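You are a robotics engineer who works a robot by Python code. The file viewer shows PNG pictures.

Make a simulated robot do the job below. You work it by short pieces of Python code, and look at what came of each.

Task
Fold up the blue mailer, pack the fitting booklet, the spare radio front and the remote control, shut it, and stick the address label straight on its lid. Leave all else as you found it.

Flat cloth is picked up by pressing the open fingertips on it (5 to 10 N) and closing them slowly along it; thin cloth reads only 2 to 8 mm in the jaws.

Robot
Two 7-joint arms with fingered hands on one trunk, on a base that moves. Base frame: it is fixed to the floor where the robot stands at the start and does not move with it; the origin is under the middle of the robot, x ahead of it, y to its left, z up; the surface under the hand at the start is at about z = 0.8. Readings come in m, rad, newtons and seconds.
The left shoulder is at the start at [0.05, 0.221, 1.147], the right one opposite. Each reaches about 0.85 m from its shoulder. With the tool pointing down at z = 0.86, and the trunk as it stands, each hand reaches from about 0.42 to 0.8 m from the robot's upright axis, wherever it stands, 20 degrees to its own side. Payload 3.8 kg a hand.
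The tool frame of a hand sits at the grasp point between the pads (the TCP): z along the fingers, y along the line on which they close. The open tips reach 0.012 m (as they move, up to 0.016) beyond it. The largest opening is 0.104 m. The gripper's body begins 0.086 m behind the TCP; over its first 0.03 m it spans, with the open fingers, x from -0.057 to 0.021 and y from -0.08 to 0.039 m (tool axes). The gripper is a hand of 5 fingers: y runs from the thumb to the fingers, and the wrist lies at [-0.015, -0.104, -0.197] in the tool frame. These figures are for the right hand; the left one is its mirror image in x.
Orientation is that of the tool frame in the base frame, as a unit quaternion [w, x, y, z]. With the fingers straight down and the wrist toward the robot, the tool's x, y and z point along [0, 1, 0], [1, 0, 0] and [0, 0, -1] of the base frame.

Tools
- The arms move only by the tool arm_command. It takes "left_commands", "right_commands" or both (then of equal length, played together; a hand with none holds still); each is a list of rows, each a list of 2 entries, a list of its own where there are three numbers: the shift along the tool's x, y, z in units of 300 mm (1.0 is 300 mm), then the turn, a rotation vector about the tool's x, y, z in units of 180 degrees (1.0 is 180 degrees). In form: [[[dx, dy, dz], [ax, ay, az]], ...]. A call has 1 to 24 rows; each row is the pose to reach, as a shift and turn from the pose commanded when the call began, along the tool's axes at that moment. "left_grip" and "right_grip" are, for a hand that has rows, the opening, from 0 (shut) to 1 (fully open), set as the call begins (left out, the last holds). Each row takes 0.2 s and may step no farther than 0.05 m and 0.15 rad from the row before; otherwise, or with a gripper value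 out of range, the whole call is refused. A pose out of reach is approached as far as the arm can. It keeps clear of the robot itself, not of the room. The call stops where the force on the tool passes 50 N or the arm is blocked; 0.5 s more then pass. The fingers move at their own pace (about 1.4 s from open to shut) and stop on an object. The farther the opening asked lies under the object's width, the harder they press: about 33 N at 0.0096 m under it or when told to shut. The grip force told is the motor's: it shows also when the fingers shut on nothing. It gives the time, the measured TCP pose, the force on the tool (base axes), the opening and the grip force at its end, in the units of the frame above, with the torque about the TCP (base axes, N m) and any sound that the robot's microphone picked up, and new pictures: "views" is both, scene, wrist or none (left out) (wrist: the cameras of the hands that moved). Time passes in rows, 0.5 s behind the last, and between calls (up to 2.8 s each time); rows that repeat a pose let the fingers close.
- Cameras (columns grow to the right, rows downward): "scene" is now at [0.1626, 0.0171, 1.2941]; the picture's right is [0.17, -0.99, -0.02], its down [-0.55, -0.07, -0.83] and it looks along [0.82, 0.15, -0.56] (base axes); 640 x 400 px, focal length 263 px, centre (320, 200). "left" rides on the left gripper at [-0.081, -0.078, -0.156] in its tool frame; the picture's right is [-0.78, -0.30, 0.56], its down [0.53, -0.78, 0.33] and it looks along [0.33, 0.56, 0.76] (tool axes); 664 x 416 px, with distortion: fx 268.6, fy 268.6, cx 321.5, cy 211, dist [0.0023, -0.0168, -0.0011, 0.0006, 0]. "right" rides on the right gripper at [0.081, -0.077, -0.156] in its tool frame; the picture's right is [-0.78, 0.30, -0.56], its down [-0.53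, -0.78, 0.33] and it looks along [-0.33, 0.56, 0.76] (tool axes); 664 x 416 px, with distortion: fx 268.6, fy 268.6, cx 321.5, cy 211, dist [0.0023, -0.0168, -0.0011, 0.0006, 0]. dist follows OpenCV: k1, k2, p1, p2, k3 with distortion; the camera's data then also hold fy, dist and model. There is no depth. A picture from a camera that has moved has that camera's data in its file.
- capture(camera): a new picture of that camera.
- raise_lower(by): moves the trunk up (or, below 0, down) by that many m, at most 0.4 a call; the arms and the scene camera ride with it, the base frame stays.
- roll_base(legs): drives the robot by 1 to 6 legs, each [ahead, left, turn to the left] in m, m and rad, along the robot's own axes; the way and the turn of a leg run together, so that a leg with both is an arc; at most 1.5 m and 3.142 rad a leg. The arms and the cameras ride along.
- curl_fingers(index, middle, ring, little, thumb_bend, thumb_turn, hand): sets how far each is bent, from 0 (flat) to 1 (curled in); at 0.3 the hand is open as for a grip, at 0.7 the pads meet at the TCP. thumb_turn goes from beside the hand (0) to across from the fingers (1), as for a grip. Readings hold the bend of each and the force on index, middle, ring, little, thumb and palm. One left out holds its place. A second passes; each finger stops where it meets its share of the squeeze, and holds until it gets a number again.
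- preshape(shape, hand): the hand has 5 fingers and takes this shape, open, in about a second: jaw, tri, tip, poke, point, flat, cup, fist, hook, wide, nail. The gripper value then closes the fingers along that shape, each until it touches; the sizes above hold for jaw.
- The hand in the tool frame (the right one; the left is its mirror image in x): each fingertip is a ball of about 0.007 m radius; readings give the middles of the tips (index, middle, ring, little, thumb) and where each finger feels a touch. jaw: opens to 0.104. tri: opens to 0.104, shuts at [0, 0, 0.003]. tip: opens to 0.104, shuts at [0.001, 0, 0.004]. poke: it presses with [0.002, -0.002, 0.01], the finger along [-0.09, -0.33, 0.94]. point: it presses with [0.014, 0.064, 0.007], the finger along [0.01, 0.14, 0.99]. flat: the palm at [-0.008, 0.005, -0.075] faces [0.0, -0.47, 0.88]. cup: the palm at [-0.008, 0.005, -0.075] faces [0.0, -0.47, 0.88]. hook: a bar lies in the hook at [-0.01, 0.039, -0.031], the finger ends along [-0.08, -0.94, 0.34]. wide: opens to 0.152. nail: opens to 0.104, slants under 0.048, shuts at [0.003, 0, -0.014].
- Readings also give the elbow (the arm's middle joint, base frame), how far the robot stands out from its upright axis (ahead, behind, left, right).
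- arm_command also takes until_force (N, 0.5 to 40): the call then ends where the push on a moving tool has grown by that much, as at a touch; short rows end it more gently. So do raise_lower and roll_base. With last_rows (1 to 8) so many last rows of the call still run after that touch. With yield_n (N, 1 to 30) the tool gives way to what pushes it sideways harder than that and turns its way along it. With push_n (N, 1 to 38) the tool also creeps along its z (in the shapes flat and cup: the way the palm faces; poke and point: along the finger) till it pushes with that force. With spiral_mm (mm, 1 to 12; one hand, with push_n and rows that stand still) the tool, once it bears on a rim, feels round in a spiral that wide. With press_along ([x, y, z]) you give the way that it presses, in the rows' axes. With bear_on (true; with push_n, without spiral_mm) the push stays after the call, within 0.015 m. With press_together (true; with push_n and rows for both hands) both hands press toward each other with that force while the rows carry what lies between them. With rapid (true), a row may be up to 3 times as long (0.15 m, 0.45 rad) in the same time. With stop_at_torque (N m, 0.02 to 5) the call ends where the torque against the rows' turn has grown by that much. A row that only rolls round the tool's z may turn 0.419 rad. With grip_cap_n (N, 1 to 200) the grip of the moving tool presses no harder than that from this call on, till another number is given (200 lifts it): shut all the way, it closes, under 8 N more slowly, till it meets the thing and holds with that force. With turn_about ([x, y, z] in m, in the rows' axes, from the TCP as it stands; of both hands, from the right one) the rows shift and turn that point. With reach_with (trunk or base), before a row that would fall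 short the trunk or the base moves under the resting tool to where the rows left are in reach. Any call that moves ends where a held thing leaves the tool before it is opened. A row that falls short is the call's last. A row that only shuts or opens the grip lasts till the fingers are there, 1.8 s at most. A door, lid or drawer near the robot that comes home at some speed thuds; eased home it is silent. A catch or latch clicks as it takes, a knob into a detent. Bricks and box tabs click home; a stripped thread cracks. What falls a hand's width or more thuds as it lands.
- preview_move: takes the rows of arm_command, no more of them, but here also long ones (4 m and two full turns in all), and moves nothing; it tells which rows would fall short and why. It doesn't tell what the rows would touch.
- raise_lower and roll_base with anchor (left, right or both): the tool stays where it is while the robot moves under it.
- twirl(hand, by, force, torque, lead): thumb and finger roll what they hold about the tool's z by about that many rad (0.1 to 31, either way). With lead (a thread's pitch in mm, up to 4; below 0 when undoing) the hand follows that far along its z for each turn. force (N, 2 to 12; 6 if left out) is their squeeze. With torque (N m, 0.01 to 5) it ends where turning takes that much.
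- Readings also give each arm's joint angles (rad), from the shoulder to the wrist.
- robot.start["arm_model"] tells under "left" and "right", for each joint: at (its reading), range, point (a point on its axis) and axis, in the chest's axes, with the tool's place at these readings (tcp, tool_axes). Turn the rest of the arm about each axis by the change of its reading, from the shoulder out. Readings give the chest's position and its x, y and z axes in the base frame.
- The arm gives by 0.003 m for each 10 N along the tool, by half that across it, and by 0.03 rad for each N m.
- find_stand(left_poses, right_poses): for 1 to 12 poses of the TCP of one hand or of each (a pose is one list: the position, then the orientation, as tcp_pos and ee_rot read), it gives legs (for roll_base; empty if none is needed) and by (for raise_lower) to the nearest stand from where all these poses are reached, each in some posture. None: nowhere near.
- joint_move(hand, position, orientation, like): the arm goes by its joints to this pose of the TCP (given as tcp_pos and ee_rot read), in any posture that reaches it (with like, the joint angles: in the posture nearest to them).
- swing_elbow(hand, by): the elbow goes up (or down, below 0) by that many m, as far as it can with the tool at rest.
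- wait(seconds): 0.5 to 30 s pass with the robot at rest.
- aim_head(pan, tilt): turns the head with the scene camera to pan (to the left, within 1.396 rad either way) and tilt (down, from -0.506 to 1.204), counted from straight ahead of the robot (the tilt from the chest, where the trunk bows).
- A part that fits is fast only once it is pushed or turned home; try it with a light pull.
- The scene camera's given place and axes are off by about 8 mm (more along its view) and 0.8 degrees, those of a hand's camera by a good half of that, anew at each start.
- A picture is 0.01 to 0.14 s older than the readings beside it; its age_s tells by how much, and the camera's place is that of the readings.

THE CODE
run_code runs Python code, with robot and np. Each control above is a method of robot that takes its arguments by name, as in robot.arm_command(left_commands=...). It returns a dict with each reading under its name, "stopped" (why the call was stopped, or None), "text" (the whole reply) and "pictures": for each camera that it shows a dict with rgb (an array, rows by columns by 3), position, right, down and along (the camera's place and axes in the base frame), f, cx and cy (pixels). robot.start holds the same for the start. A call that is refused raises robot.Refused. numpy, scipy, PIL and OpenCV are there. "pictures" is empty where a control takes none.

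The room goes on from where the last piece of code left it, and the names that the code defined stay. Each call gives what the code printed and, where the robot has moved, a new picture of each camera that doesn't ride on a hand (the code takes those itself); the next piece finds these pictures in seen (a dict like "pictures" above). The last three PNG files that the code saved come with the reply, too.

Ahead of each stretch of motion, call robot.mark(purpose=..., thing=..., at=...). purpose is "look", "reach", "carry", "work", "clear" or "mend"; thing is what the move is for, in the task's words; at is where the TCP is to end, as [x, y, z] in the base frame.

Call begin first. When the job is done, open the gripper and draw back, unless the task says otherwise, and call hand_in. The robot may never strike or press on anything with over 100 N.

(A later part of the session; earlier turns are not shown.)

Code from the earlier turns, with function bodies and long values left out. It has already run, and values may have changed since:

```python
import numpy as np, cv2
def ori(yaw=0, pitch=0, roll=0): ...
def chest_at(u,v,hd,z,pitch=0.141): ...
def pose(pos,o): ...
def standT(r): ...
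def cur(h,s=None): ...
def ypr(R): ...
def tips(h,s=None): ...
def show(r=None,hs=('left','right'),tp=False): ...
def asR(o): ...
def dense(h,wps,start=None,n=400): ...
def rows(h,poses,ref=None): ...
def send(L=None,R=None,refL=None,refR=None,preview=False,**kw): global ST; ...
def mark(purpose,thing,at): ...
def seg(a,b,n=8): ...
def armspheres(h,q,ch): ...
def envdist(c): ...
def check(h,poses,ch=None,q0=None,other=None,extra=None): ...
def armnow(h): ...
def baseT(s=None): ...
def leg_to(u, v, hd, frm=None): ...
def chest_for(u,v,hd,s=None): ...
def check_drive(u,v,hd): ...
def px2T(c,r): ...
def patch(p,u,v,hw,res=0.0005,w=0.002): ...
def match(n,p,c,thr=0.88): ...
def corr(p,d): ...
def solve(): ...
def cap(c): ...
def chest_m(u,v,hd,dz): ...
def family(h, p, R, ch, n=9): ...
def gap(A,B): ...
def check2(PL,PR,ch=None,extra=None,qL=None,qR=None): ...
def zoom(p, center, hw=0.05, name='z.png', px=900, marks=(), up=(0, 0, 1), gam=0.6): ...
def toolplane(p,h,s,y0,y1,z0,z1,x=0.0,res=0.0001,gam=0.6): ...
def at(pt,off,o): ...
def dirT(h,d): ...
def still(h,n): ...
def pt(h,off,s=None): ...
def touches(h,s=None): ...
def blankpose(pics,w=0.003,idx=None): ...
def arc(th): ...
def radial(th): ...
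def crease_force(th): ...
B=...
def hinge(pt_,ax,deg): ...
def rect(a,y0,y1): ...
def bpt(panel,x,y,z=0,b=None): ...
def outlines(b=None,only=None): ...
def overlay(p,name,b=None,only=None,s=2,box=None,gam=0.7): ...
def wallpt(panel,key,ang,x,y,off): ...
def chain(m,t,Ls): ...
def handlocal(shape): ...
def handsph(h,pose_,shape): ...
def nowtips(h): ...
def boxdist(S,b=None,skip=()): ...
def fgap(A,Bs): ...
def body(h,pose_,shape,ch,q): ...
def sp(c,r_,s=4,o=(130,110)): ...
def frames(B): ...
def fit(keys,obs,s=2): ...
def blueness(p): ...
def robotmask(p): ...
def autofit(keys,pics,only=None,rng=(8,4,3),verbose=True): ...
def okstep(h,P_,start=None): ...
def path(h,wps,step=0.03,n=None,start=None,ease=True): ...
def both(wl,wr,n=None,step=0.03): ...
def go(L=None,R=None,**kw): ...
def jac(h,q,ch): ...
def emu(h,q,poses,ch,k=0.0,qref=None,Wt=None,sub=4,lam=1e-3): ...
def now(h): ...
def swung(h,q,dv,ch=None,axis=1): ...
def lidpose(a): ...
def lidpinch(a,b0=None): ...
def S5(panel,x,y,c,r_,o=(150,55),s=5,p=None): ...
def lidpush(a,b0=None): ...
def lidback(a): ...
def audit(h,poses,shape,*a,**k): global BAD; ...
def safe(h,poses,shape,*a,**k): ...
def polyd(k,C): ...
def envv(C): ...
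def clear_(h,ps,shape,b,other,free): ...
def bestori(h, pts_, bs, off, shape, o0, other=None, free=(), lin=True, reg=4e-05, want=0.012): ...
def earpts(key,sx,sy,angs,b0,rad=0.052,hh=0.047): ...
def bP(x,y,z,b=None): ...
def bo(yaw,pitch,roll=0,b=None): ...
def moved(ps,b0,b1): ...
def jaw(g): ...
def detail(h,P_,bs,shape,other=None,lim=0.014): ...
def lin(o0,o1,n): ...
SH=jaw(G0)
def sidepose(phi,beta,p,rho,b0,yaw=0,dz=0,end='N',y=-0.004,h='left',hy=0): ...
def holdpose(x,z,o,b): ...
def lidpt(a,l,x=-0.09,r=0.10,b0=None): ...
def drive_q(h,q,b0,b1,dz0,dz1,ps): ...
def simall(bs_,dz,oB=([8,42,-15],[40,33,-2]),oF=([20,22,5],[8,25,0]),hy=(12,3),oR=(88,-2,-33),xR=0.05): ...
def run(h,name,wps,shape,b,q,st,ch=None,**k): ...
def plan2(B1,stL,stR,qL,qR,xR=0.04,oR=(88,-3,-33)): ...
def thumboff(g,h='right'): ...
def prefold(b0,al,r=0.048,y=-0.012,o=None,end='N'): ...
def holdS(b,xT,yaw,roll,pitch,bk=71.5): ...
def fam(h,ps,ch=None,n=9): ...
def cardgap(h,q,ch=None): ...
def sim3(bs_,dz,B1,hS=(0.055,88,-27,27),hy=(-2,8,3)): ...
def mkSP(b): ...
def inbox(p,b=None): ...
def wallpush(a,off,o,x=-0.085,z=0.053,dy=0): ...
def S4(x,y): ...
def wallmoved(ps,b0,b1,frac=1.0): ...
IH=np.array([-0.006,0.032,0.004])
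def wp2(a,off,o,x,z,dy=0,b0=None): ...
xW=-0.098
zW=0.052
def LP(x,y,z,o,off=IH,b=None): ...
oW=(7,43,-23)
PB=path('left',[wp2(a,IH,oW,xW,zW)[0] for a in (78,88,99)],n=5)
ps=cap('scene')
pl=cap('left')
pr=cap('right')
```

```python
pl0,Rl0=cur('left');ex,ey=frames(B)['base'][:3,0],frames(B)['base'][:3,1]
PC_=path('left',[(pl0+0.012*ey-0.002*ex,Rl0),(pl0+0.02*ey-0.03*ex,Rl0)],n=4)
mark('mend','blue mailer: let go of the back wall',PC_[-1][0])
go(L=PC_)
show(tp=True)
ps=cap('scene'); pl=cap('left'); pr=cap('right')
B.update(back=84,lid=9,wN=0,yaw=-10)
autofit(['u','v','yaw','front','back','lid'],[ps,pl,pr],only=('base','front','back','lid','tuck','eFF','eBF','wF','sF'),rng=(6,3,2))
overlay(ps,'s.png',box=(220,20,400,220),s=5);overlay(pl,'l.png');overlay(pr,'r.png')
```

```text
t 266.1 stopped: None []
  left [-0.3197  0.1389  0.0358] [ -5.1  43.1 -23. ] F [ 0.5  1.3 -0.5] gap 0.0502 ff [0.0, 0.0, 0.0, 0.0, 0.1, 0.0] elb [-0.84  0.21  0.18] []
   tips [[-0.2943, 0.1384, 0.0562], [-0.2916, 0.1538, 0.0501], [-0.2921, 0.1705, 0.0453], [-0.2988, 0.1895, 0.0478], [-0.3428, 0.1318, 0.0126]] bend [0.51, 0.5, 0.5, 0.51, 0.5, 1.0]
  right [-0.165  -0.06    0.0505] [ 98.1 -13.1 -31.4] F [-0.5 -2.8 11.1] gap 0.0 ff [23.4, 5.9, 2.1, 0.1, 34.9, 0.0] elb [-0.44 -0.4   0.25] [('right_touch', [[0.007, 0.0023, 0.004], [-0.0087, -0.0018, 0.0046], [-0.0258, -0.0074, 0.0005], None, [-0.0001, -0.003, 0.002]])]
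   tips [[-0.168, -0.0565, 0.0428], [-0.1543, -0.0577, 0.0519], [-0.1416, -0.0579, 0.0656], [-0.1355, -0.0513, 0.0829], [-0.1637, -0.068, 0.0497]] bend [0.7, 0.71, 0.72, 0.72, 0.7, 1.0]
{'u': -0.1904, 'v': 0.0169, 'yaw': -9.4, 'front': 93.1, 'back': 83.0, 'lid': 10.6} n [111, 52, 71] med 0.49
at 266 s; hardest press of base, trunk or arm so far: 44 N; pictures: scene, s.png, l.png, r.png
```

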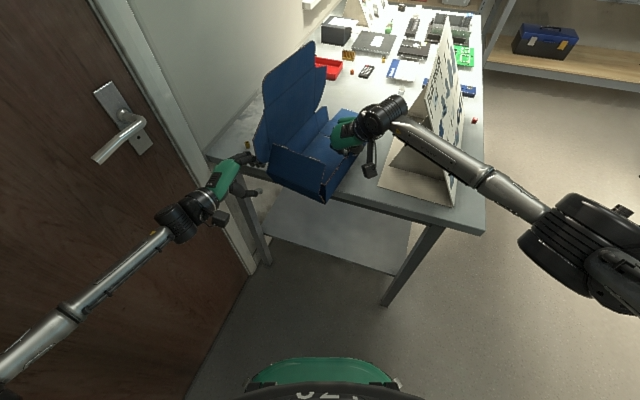

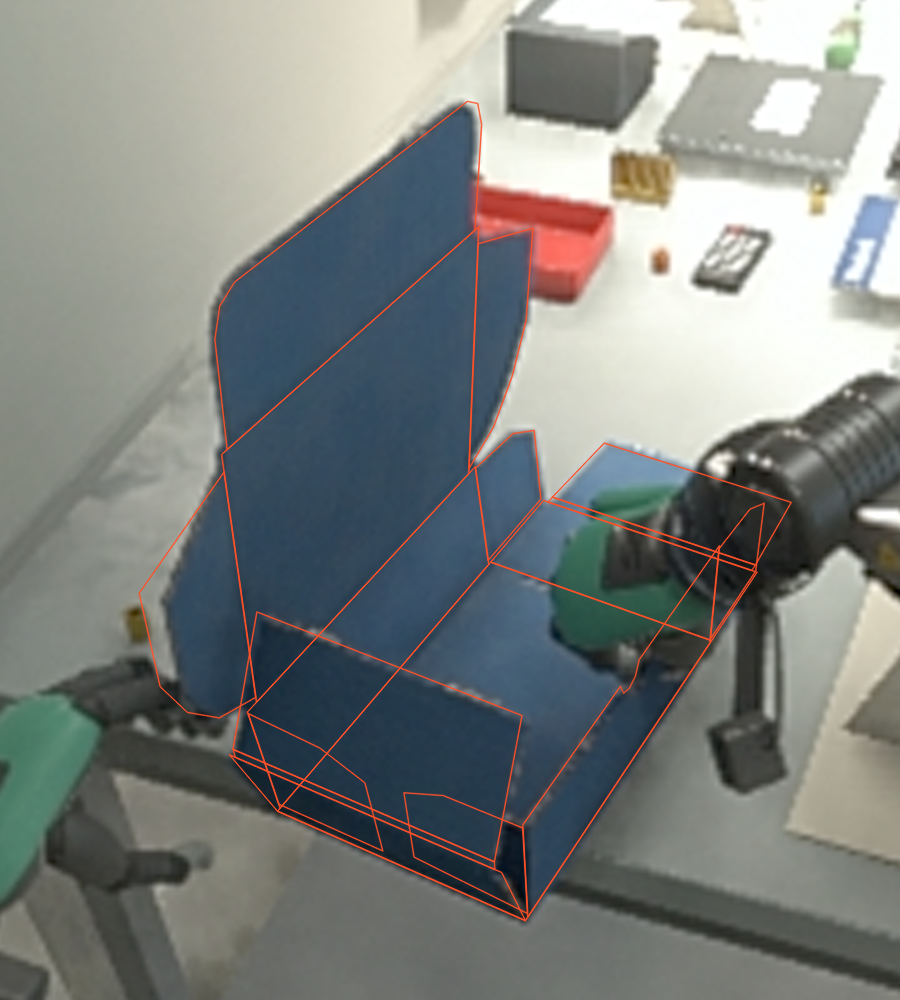

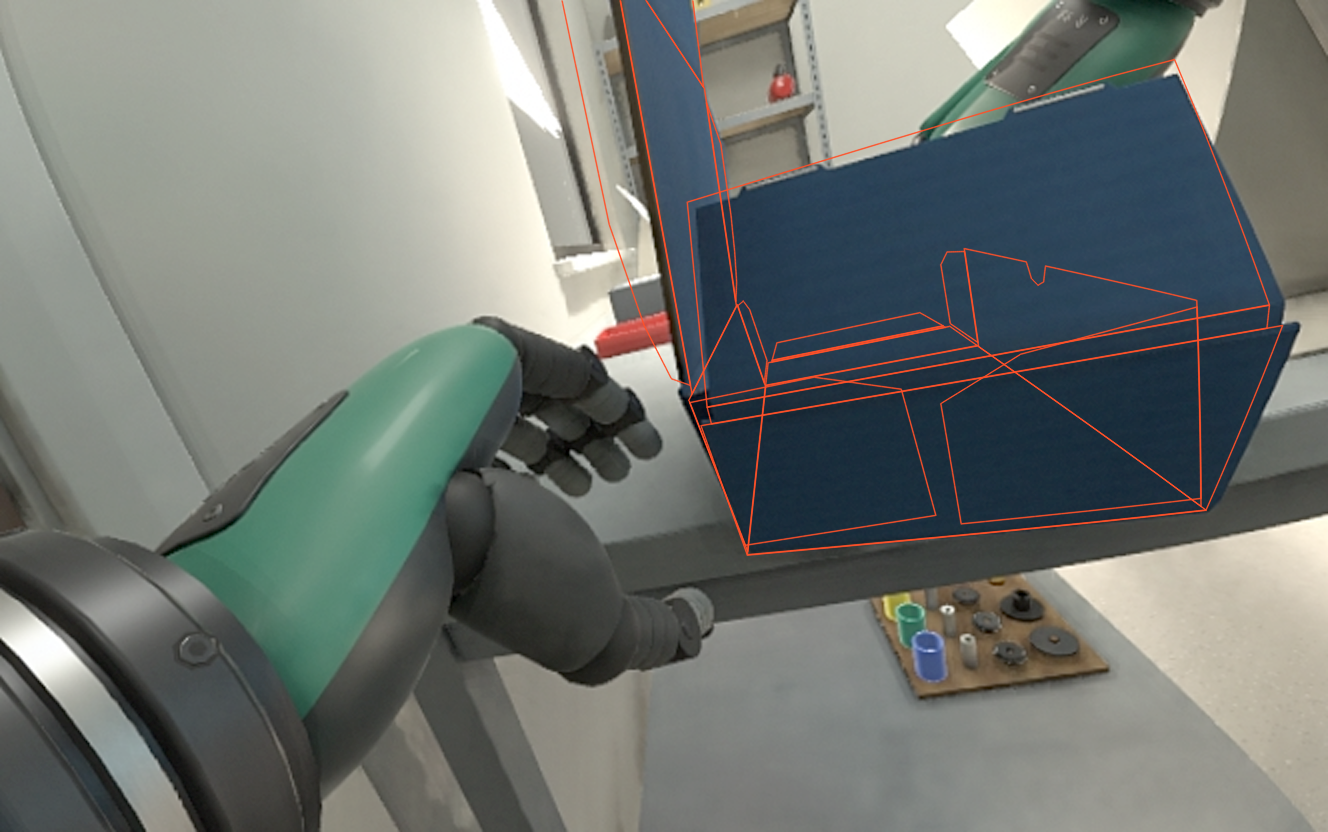

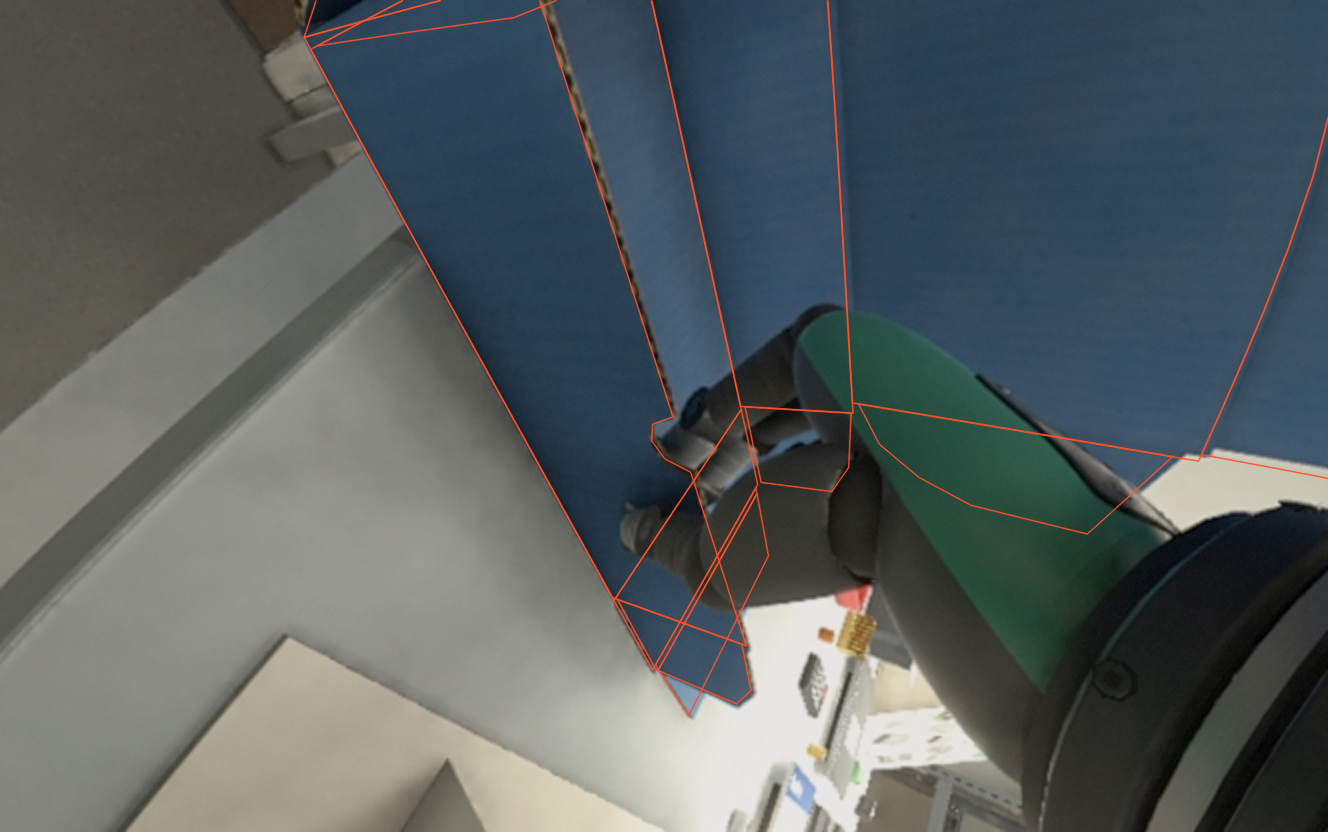

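```python
B.update(wN=12,sN=70,s1N=27,s2N=22)
w1=sidepose(72,50,47,0.045,B,yaw=8,dz=0.003)[0]
wl=[LP(-0.168,0.07,0.068,(7,43,-16)),LP(-0.158,0.015,0.1,(8,45,-5)),w1]
PA=path('left',wl,step=0.025)
detail('left',PA,[B]*len(PA),SH)
wl2=[sidepose(a,b_,p,r,B,yaw=y_)[0] for a,b_,p,r,y_ in [(88,58,44,0.045,9),(90,80,35,0.045,6),(90,105,23,0.047,4)]]
PL=path('left',wl2,n=10,start=PA[-1])
safe('left',PA+PL,SH,bs=B,skip=('sN','s1N','s2N'),other=now('right'))
pr0,Rr0=cur('right')
PR=path('right',[(pr0-0.002*ey,Rr0)],n=4)
mark('reach','blue mailer: inner side wall',PA[-1][0])
go(L=PA,R=PR)
mark('work','blue mailer: roll the inner side wall over',PL[-1][0])
go(L=path('left',wl2,n=10),until_force=14)
show(tp=True)
ps=cap('scene'); pl=cap('left'); pr=cap('right')
print([inbox(p).round(4) for p in tips('left')])
B.update(sN=90,s1N=52,s2N=52,front=91)
overlay(ps,'s.png',box=(200,20,480,260),s=4); overlay(pl,'l.png'); overlay(pr,'r.png')
```

```text
0 {'sN': (0.013, 'f0tip')}
1 {}
2 {'wN': (0.013, 'f0')}
3 {'wN': (0.01, 'f1')}
4 {'wN': (0.006, 'f2')}
5 {'wN': (0.01, 'f3tip')}
6 {'s2N': (0.007, 'f0tip')}
7 {'s2N': (-0.004, 'f0tip')}
left err 0.000 {'eFN': (0.004, 'thumbtip', 13), 'eBN': (0.011, 'thumbtip', 17), 'wN': (0.006, 'f2', 4), 'other': (0.026, 'f0', 'mcp', 17)} min|j6| 0.01 limit j4 0.47 q [ 0.69  0.63 -1.01  1.77  0.19 -0.72  0.77]
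t 271.7 stopped: None []
  left [-0.2875  0.0238  0.0656] [-5.5 22.8  0.5] F [-3.6  0.8  5.4] gap 0.0481 ff [1.1, 1.2, 0.0, 0.0, 3.6, 0.0] elb [-0.74  0.22  0.22] [('left_touch', [[-0.0051, 0.0274, 0.0093], [0.0146, 0.0299, 0.0117], None, None, [0.0007, -0.0263, 0.0045]])]
   tips [[-0.2594, 0.0151, 0.0736], [-0.2573, 0.0325, 0.0748], [-0.2596, 0.0484, 0.075], [-0.2602, 0.0647, 0.0885], [-0.3163, 0.0267, 0.0513]] bend [0.52, 0.52, 0.55, 0.55, 0.5, 1.0]
  right [-0.165  -0.0612  0.0476] [ 98.3 -13.1 -31.3] F [2.6 0.3 8.2] gap 0.0 ff [24.9, 5.9, 2.0, 0.0, 32.6, 0.1] elb [-0.45 -0.4   0.25] [('right_touch', [[0.0068, 0.0021, 0.0037], [-0.0088, -0.0021, 0.0039], [-0.0261, -0.006, 0.0], None, [-0.0012, -0.0029, 0.0021]])]
   tips [[-0.1681, -0.0577, 0.0399], [-0.1539, -0.0579, 0.0486], [-0.1419, -0.059, 0.0631], [-0.1355, -0.0523, 0.0799], [-0.1633, -0.0692, 0.0468]] bend [0.7, 0.71, 0.72, 0.72, 0.7, 1.0]
[array([-0.0677, -0.013 ,  0.0721]), array([-0.0685,  0.0045,  0.0733]), array([-0.0734,  0.0198,  0.0735]), array([-0.0766,  0.0358,  0.087 ]), array([-0.1258, -0.0108,  0.0498])]
at 272 s; hardest press of base, trunk or arm so far: 44 N; pictures: scene, s.png, l.png, r.png
```

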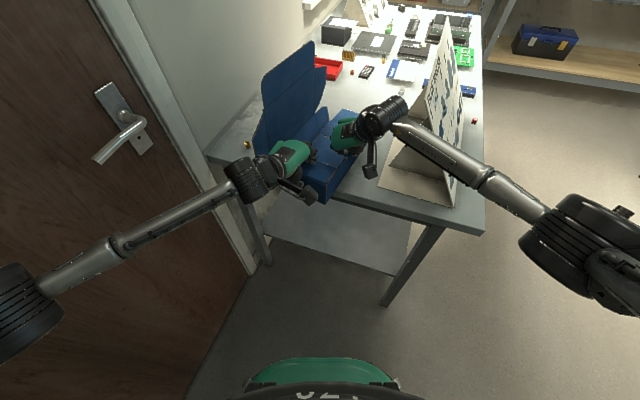

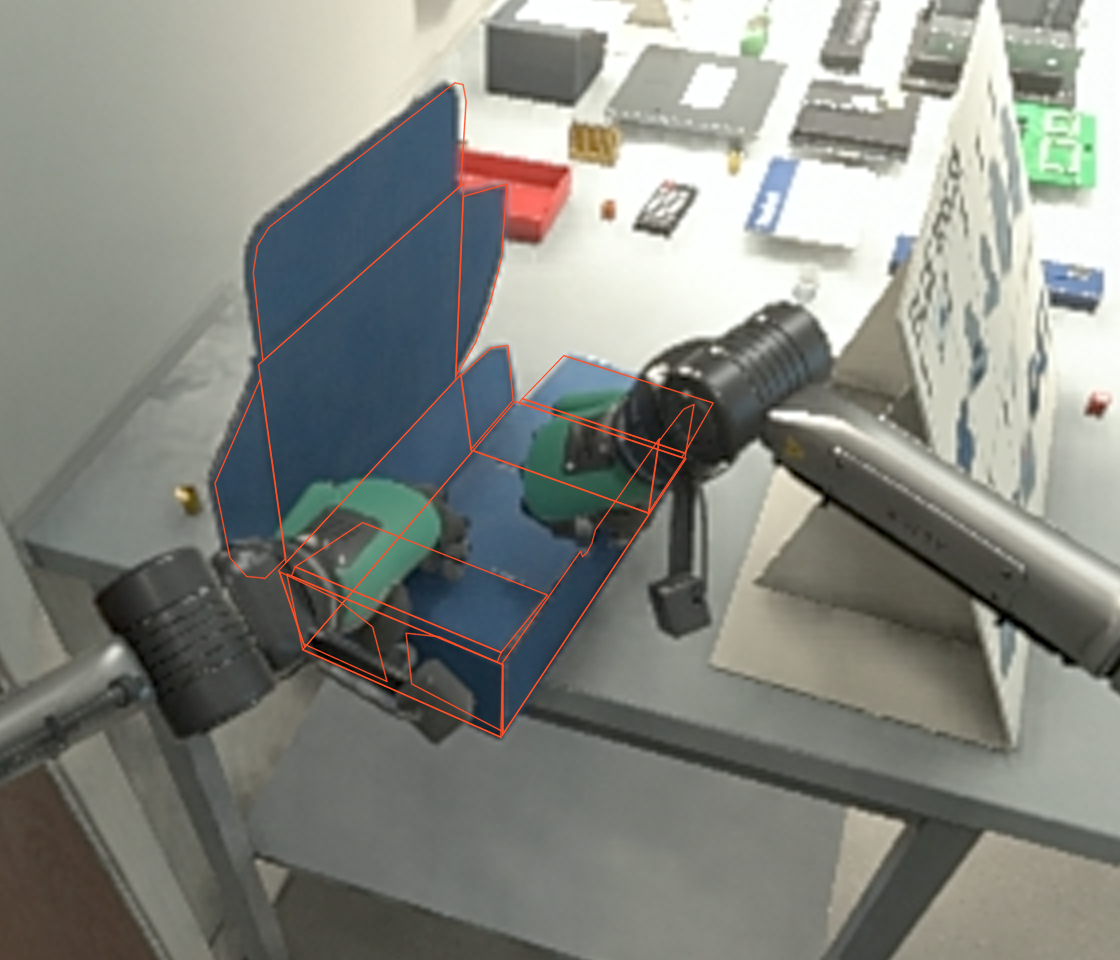

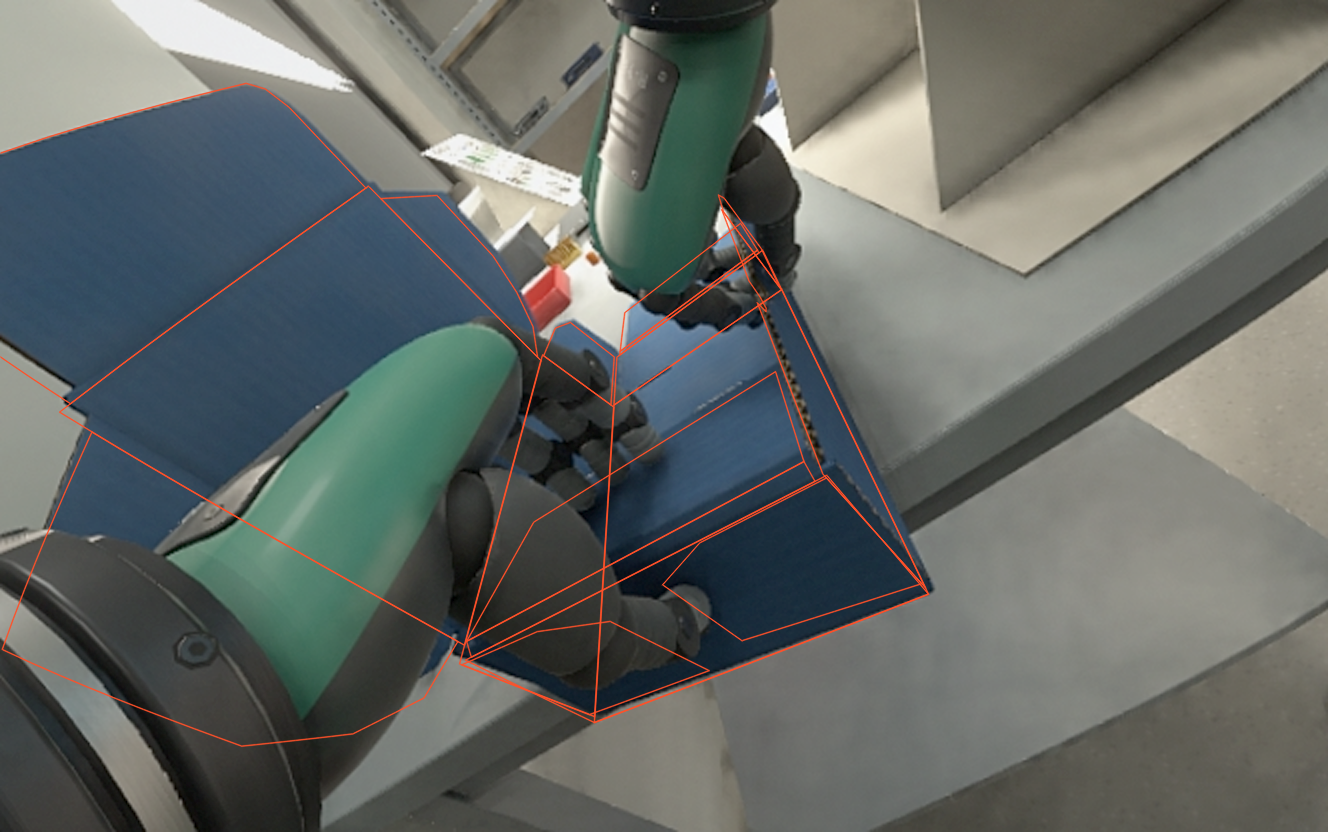

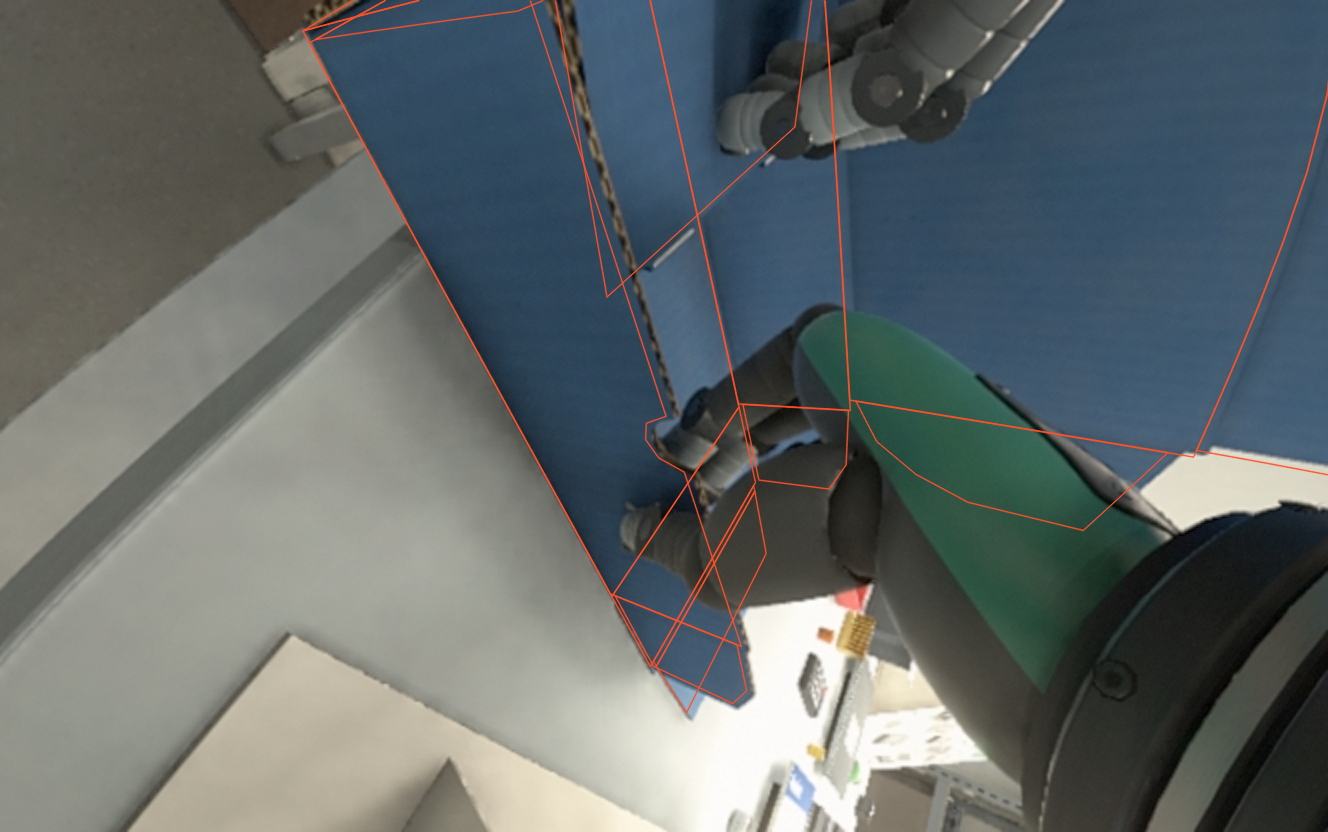

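```python
TH=np.array([0.0007,-0.0334,0.0029])
def thp(z,p,x=-0.1268,y=-0.011,yaw=3): return at(bP(x,y,z),TH,bo(yaw,p,0))
wl2=[thp(0.043,12),thp(0.035,3,yaw=2)]
PL=path('left',wl2,n=6)
safe('left',PL,SH,bs=B,skip=('sN','s1N','s2N'),other=now('right'))
mark('work','blue mailer: roll the inner side wall over',PL[-1][0])
go(L=PL,until_force=14)
show(tp=True)
ps=cap('scene'); pl=cap('left'); pr=cap('right')
print([inbox(p).round(4) for p in tips('left')])
B.update(sN=90,s1N=67,s2N=67,front=91)
overlay(ps,'s.png',box=(200,20,480,260),s=4); overlay(pl,'l.png'); overlay(pr,'r.png')
```

```text
left err 0.000 {'eFN': (0.007, 'thumbtip', 0), 'eBN': (0.011, 'thumbtip', 4), 'other': (0.016, 'f0', 'mcp', 4)} min|j6| 0.75 limit j4 0.74 q [ 0.93  0.53 -1.15  1.57  0.63 -0.96  0.54]
t 273.4 stopped: None []
  left [-0.2813  0.0207  0.0486] [-7.5  4.3  0.2] F [-0.5  1.9 13.8] gap 0.0509 ff [1.0, 6.0, 5.4, 0.0, 5.6, 0.0] elb [-0.69  0.21  0.25] [('left_touch', [[-0.0051, 0.0268, 0.0077], [0.0143, 0.0319, 0.0112], [0.0314, 0.0285, 0.0085], None, [0.0002, -0.0297, 0.0033]])]
   tips [[-0.2509, 0.0114, 0.0468], [-0.247, 0.0273, 0.047], [-0.2492, 0.0453, 0.0504], [-0.2467, 0.0599, 0.0627], [-0.3159, 0.0262, 0.0431]] bend [0.52, 0.5, 0.53, 0.55, 0.5, 1.0]
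  right [-0.1651 -0.0613  0.0476] [ 98.2 -13.1 -31.4] F [4.  0.7 8.6] gap 0.0 ff [25.2, 5.8, 2.0, 0.0, 32.5, 0.0] elb [-0.44 -0.4   0.25] [('right_touch', [[0.0076, 0.002, 0.0041], [-0.0094, -0.0019, 0.0036], [-0.026, -0.0075, 0.0007], None, [-0.0003, -0.0034, 0.0024]])]
   tips [[-0.1682, -0.0578, 0.0399], [-0.154, -0.0581, 0.0486], [-0.142, -0.0592, 0.0631], [-0.1356, -0.0526, 0.08], [-0.1634, -0.0694, 0.0468]] bend [0.7, 0.71, 0.72, 0.72, 0.7, 1.0]
[array([-0.0588, -0.0152,  0.0453]), array([-0.0575,  0.001 ,  0.0455]), array([-0.0626,  0.0185,  0.0489]), array([-0.0625,  0.0333,  0.0612]), array([-0.1253, -0.0112,  0.0416])]
at 273 s; hardest press of base, trunk or arm so far: 44 N; pictures: scene, s.png, l.png, r.png
```

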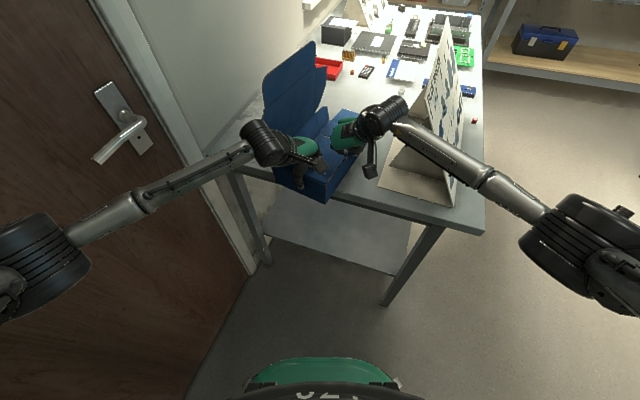

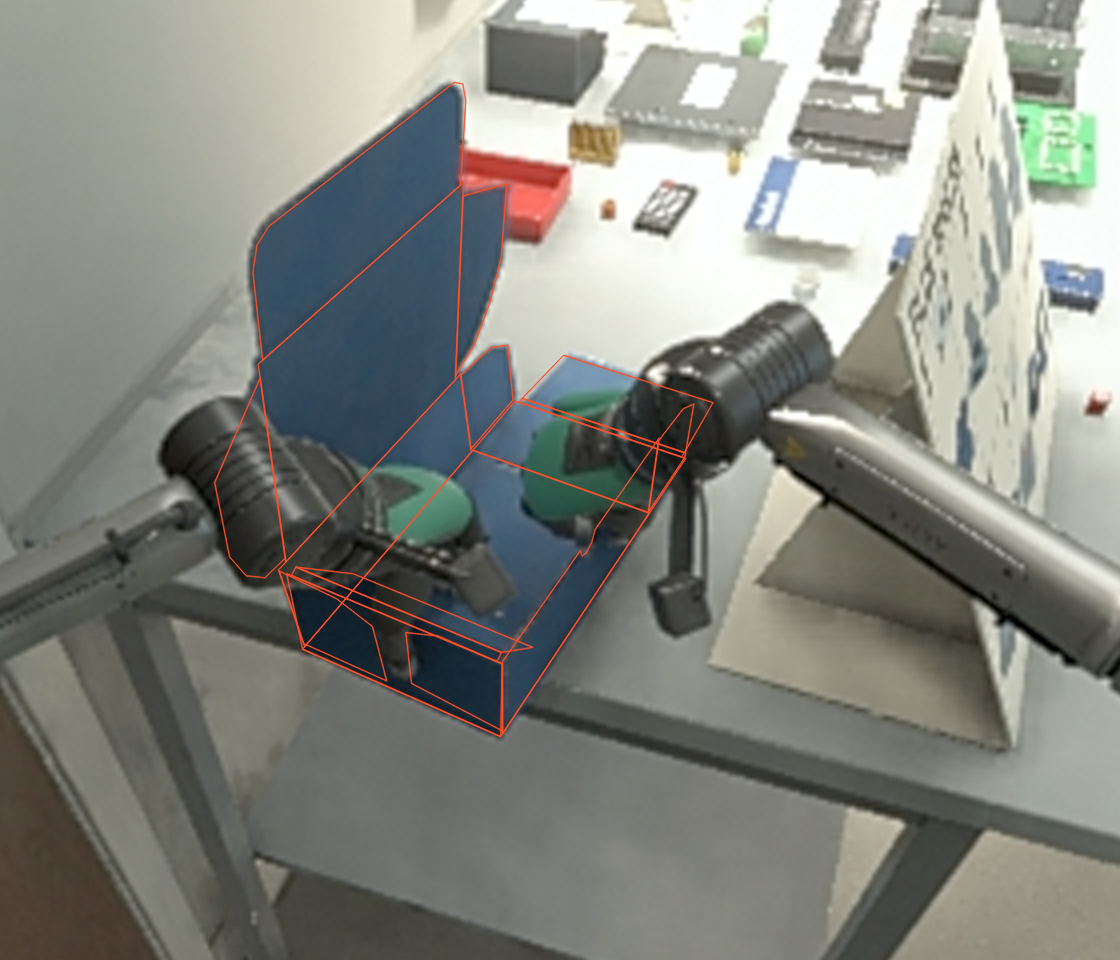

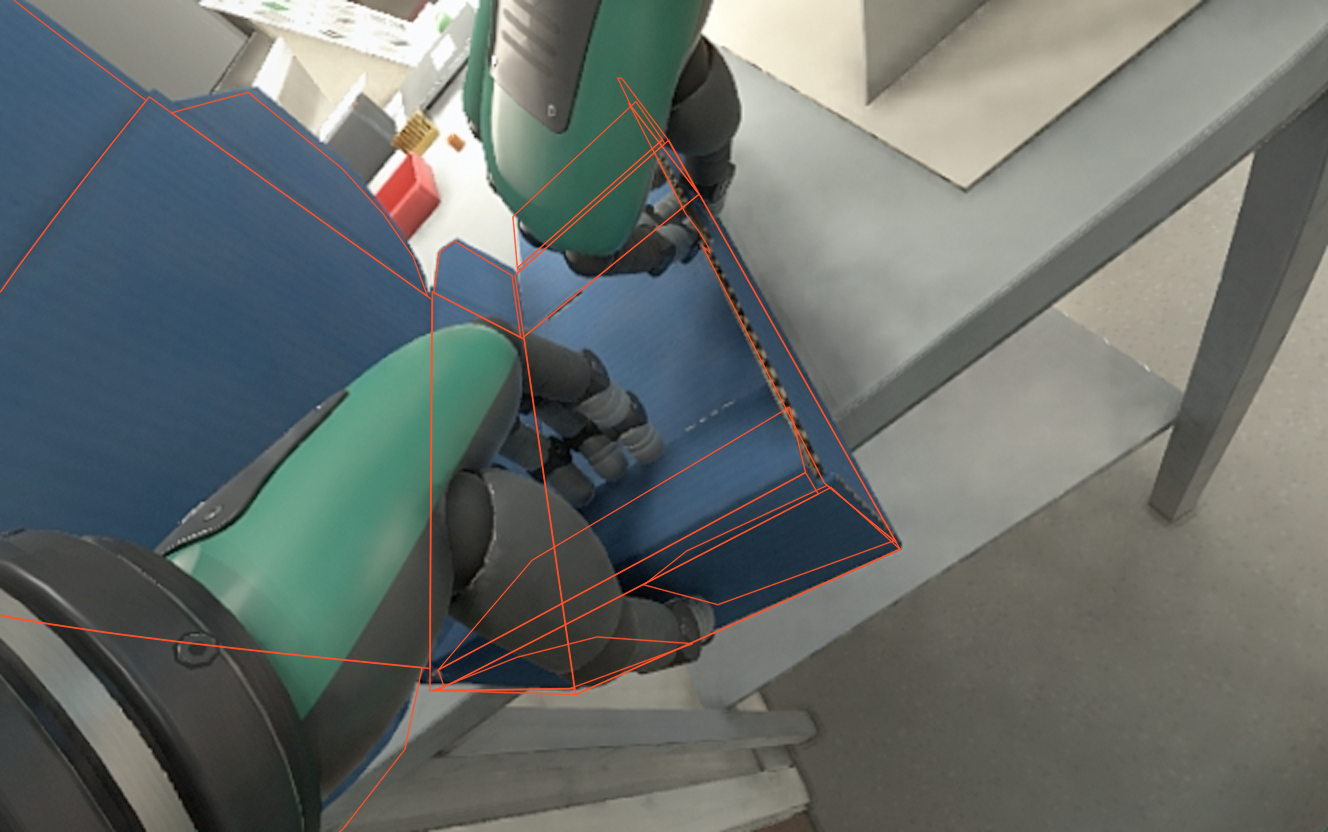

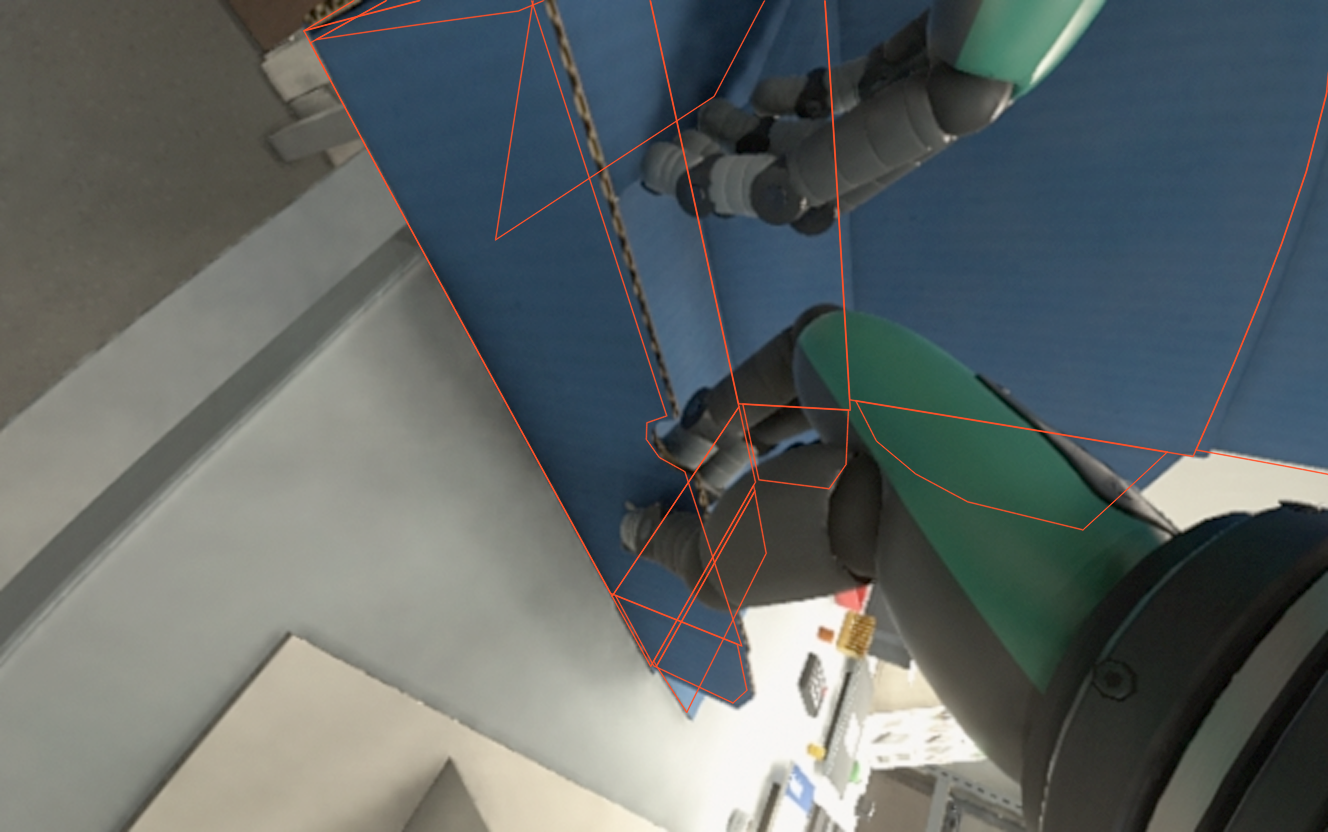

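```python
pr0,Rr0=cur('right')
PR=path('right',[(pr0-0.004*ey+[0,0,-0.002],Rr0)],n=3)
mark('work','blue mailer: ease the front wall to upright',PR[-1][0])
go(R=PR)
show(tp=True)
ps=cap('scene'); pl=cap('left'); pr=cap('right')
print([inbox(p).round(4) for p in tips('left')])
B.update(s1N=63,s2N=63,front=90)
overlay(pl,'l.png',box=(280,130,480,330),s=5); overlay(pr,'r.png',box=(140,0,460,260),s=4)
```

```text
t 274.4 stopped: None []
  left [-0.2814  0.0206  0.0483] [-7.5  4.3  0.1] F [-1.3  1.3 13.4] gap 0.0511 ff [1.0, 6.9, 3.7, 0.0, 4.6, 0.0] elb [-0.69  0.21  0.25] [('left_touch', [[-0.0068, 0.0265, 0.0078], [0.0147, 0.0321, 0.0106], [0.0313, 0.0293, 0.008], None, [0.0002, -0.0287, 0.0044]])]
   tips [[-0.251, 0.0114, 0.0465], [-0.2471, 0.0269, 0.0473], [-0.2493, 0.0452, 0.05], [-0.2467, 0.0599, 0.0623], [-0.3159, 0.0261, 0.0428]] bend [0.52, 0.5, 0.53, 0.55, 0.5, 1.0]
  right [-0.1658 -0.0623  0.0497] [ 98.  -12.8 -31.5] F [5.1 4.7 9.5] gap 0.0 ff [26.7, 6.5, 2.1, 0.0, 30.1, 0.0] elb [-0.44 -0.4   0.25] [('right_touch', [[0.0069, 0.0022, 0.0052], [-0.0098, -0.0018, 0.0039], [-0.0258, -0.0063, -0.0001], None, [-0.0004, -0.0021, 0.0018]])]
   tips [[-0.1681, -0.0571, 0.0418], [-0.1547, -0.0592, 0.0507], [-0.1427, -0.0603, 0.0652], [-0.1363, -0.0537, 0.0821], [-0.1641, -0.0704, 0.0488]] bend [0.7, 0.71, 0.72, 0.72, 0.7, 1.0]
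[array([-0.0589, -0.0153,  0.045 ]), array([-0.0576,  0.0007,  0.0458]), array([-0.0627,  0.0184,  0.0485]), array([-0.0626,  0.0333,  0.0608]), array([-0.1254, -0.0113,  0.0413])]
at 274 s; hardest press of base, trunk or arm so far: 44 N; pictures: scene, l.png, r.png
```

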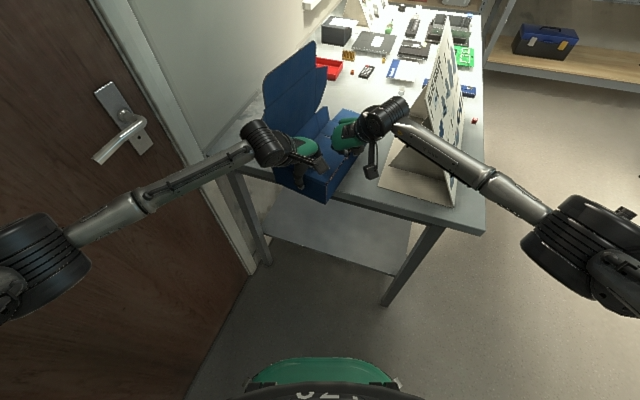

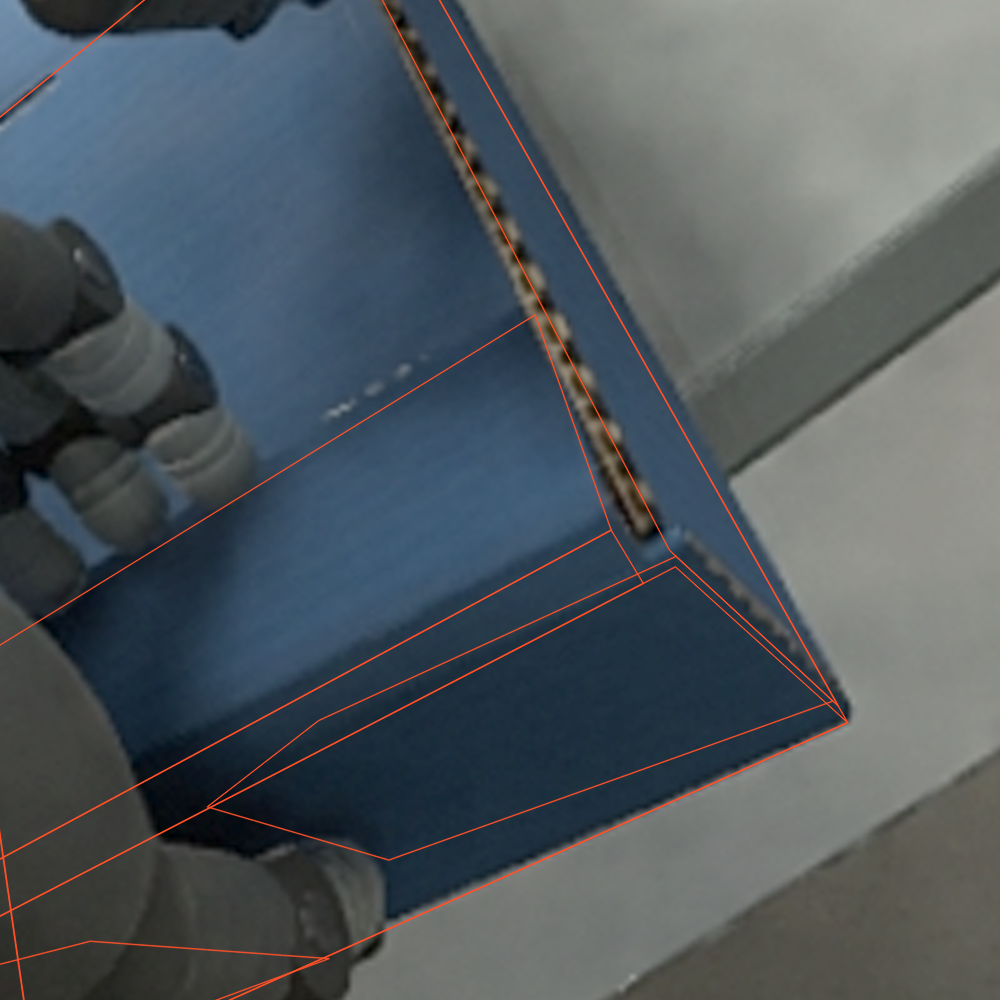

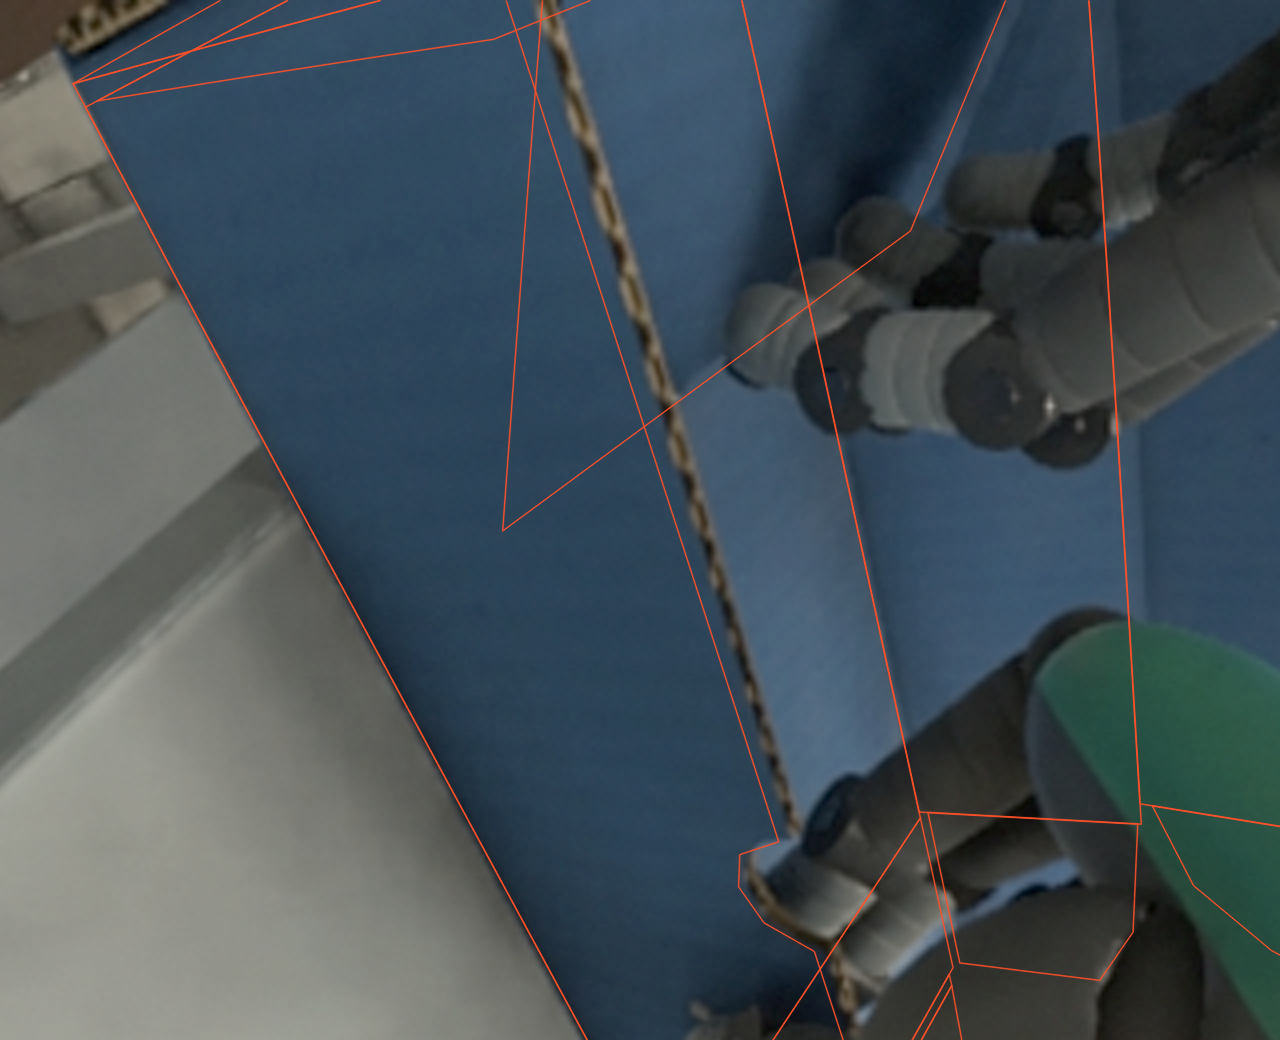

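```python
pl0,Rl0=cur('left')
PL=path('left',[(pl0-0.010*ex+[0,0,-0.001],Rl0)],n=2)
pr0,Rr0=cur('right')
PR=path('right',[(pr0+0.001*ey,Rr0)],n=2)
mark('work','blue mailer: press the inner side wall home',PL[-1][0])
go(L=PL+[PL[-1]],R=PR,left_grip=0.28,grip_cap_n=24)
show(tp=True)
ps=cap('scene'); pl=cap('left'); pr=cap('right')
print([inbox(p).round(4) for p in tips('left')])
B.update(s1N=70,s2N=70,front=90)
overlay(pl,'l.png',box=(280,130,480,330),s=5); overlay(pr,'r.png',box=(140,0,460,260),s=4)
```

```text
t 275.5 stopped: None []
  left [-0.2875  0.0216  0.0481] [-7.5  4.7  0. ] F [ 6.5 -0.4 13. ] gap 0.0515 ff [4.1, 10.3, 1.1, 0.1, 2.2, 0.0] elb [-0.69  0.22  0.25] [('left_touch', [[-0.006, 0.0306, 0.0078], [0.015, 0.0361, 0.0127], [0.0304, 0.0309, 0.0063], None, [-0.0002, -0.0236, 0.0036]])]
   tips [[-0.2544, 0.0115, 0.0471], [-0.2486, 0.0278, 0.0473], [-0.2514, 0.0454, 0.0513], [-0.2529, 0.061, 0.0623], [-0.3171, 0.0256, 0.0436]] bend [0.49, 0.47, 0.51, 0.55, 0.52, 1.0]
  right [-0.1661 -0.0628  0.0495] [ 98.1 -12.9 -31.4] F [2.9 1.6 9.7] gap 0.0 ff [23.5, 1.9, 1.1, 0.0, 24.2, 0.1] elb [-0.45 -0.4   0.25] [('right_touch', [[0.0084, 0.0023, 0.0042], [-0.0097, -0.0024, 0.0034], [-0.0266, -0.0073, 0.0006], None, [-0.0015, -0.0036, 0.0015]])]
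   tips [[-0.1685, -0.0575, 0.0416], [-0.1559, -0.0593, 0.0524], [-0.1421, -0.0605, 0.064], [-0.1366, -0.0541, 0.0819], [-0.1644, -0.0708, 0.0487]] bend [0.7, 0.71, 0.72, 0.72, 0.7, 1.0]
[array([-0.0623, -0.0157,  0.0456]), array([-0.0592,  0.0013,  0.0458]), array([-0.0648,  0.0182,  0.0498]), array([-0.0688,  0.0333,  0.0608]), array([-0.1264, -0.012 ,  0.0421])]
at 275 s; hardest press of base, trunk or arm so far: 44 N; pictures: scene, l.png, r.png
```

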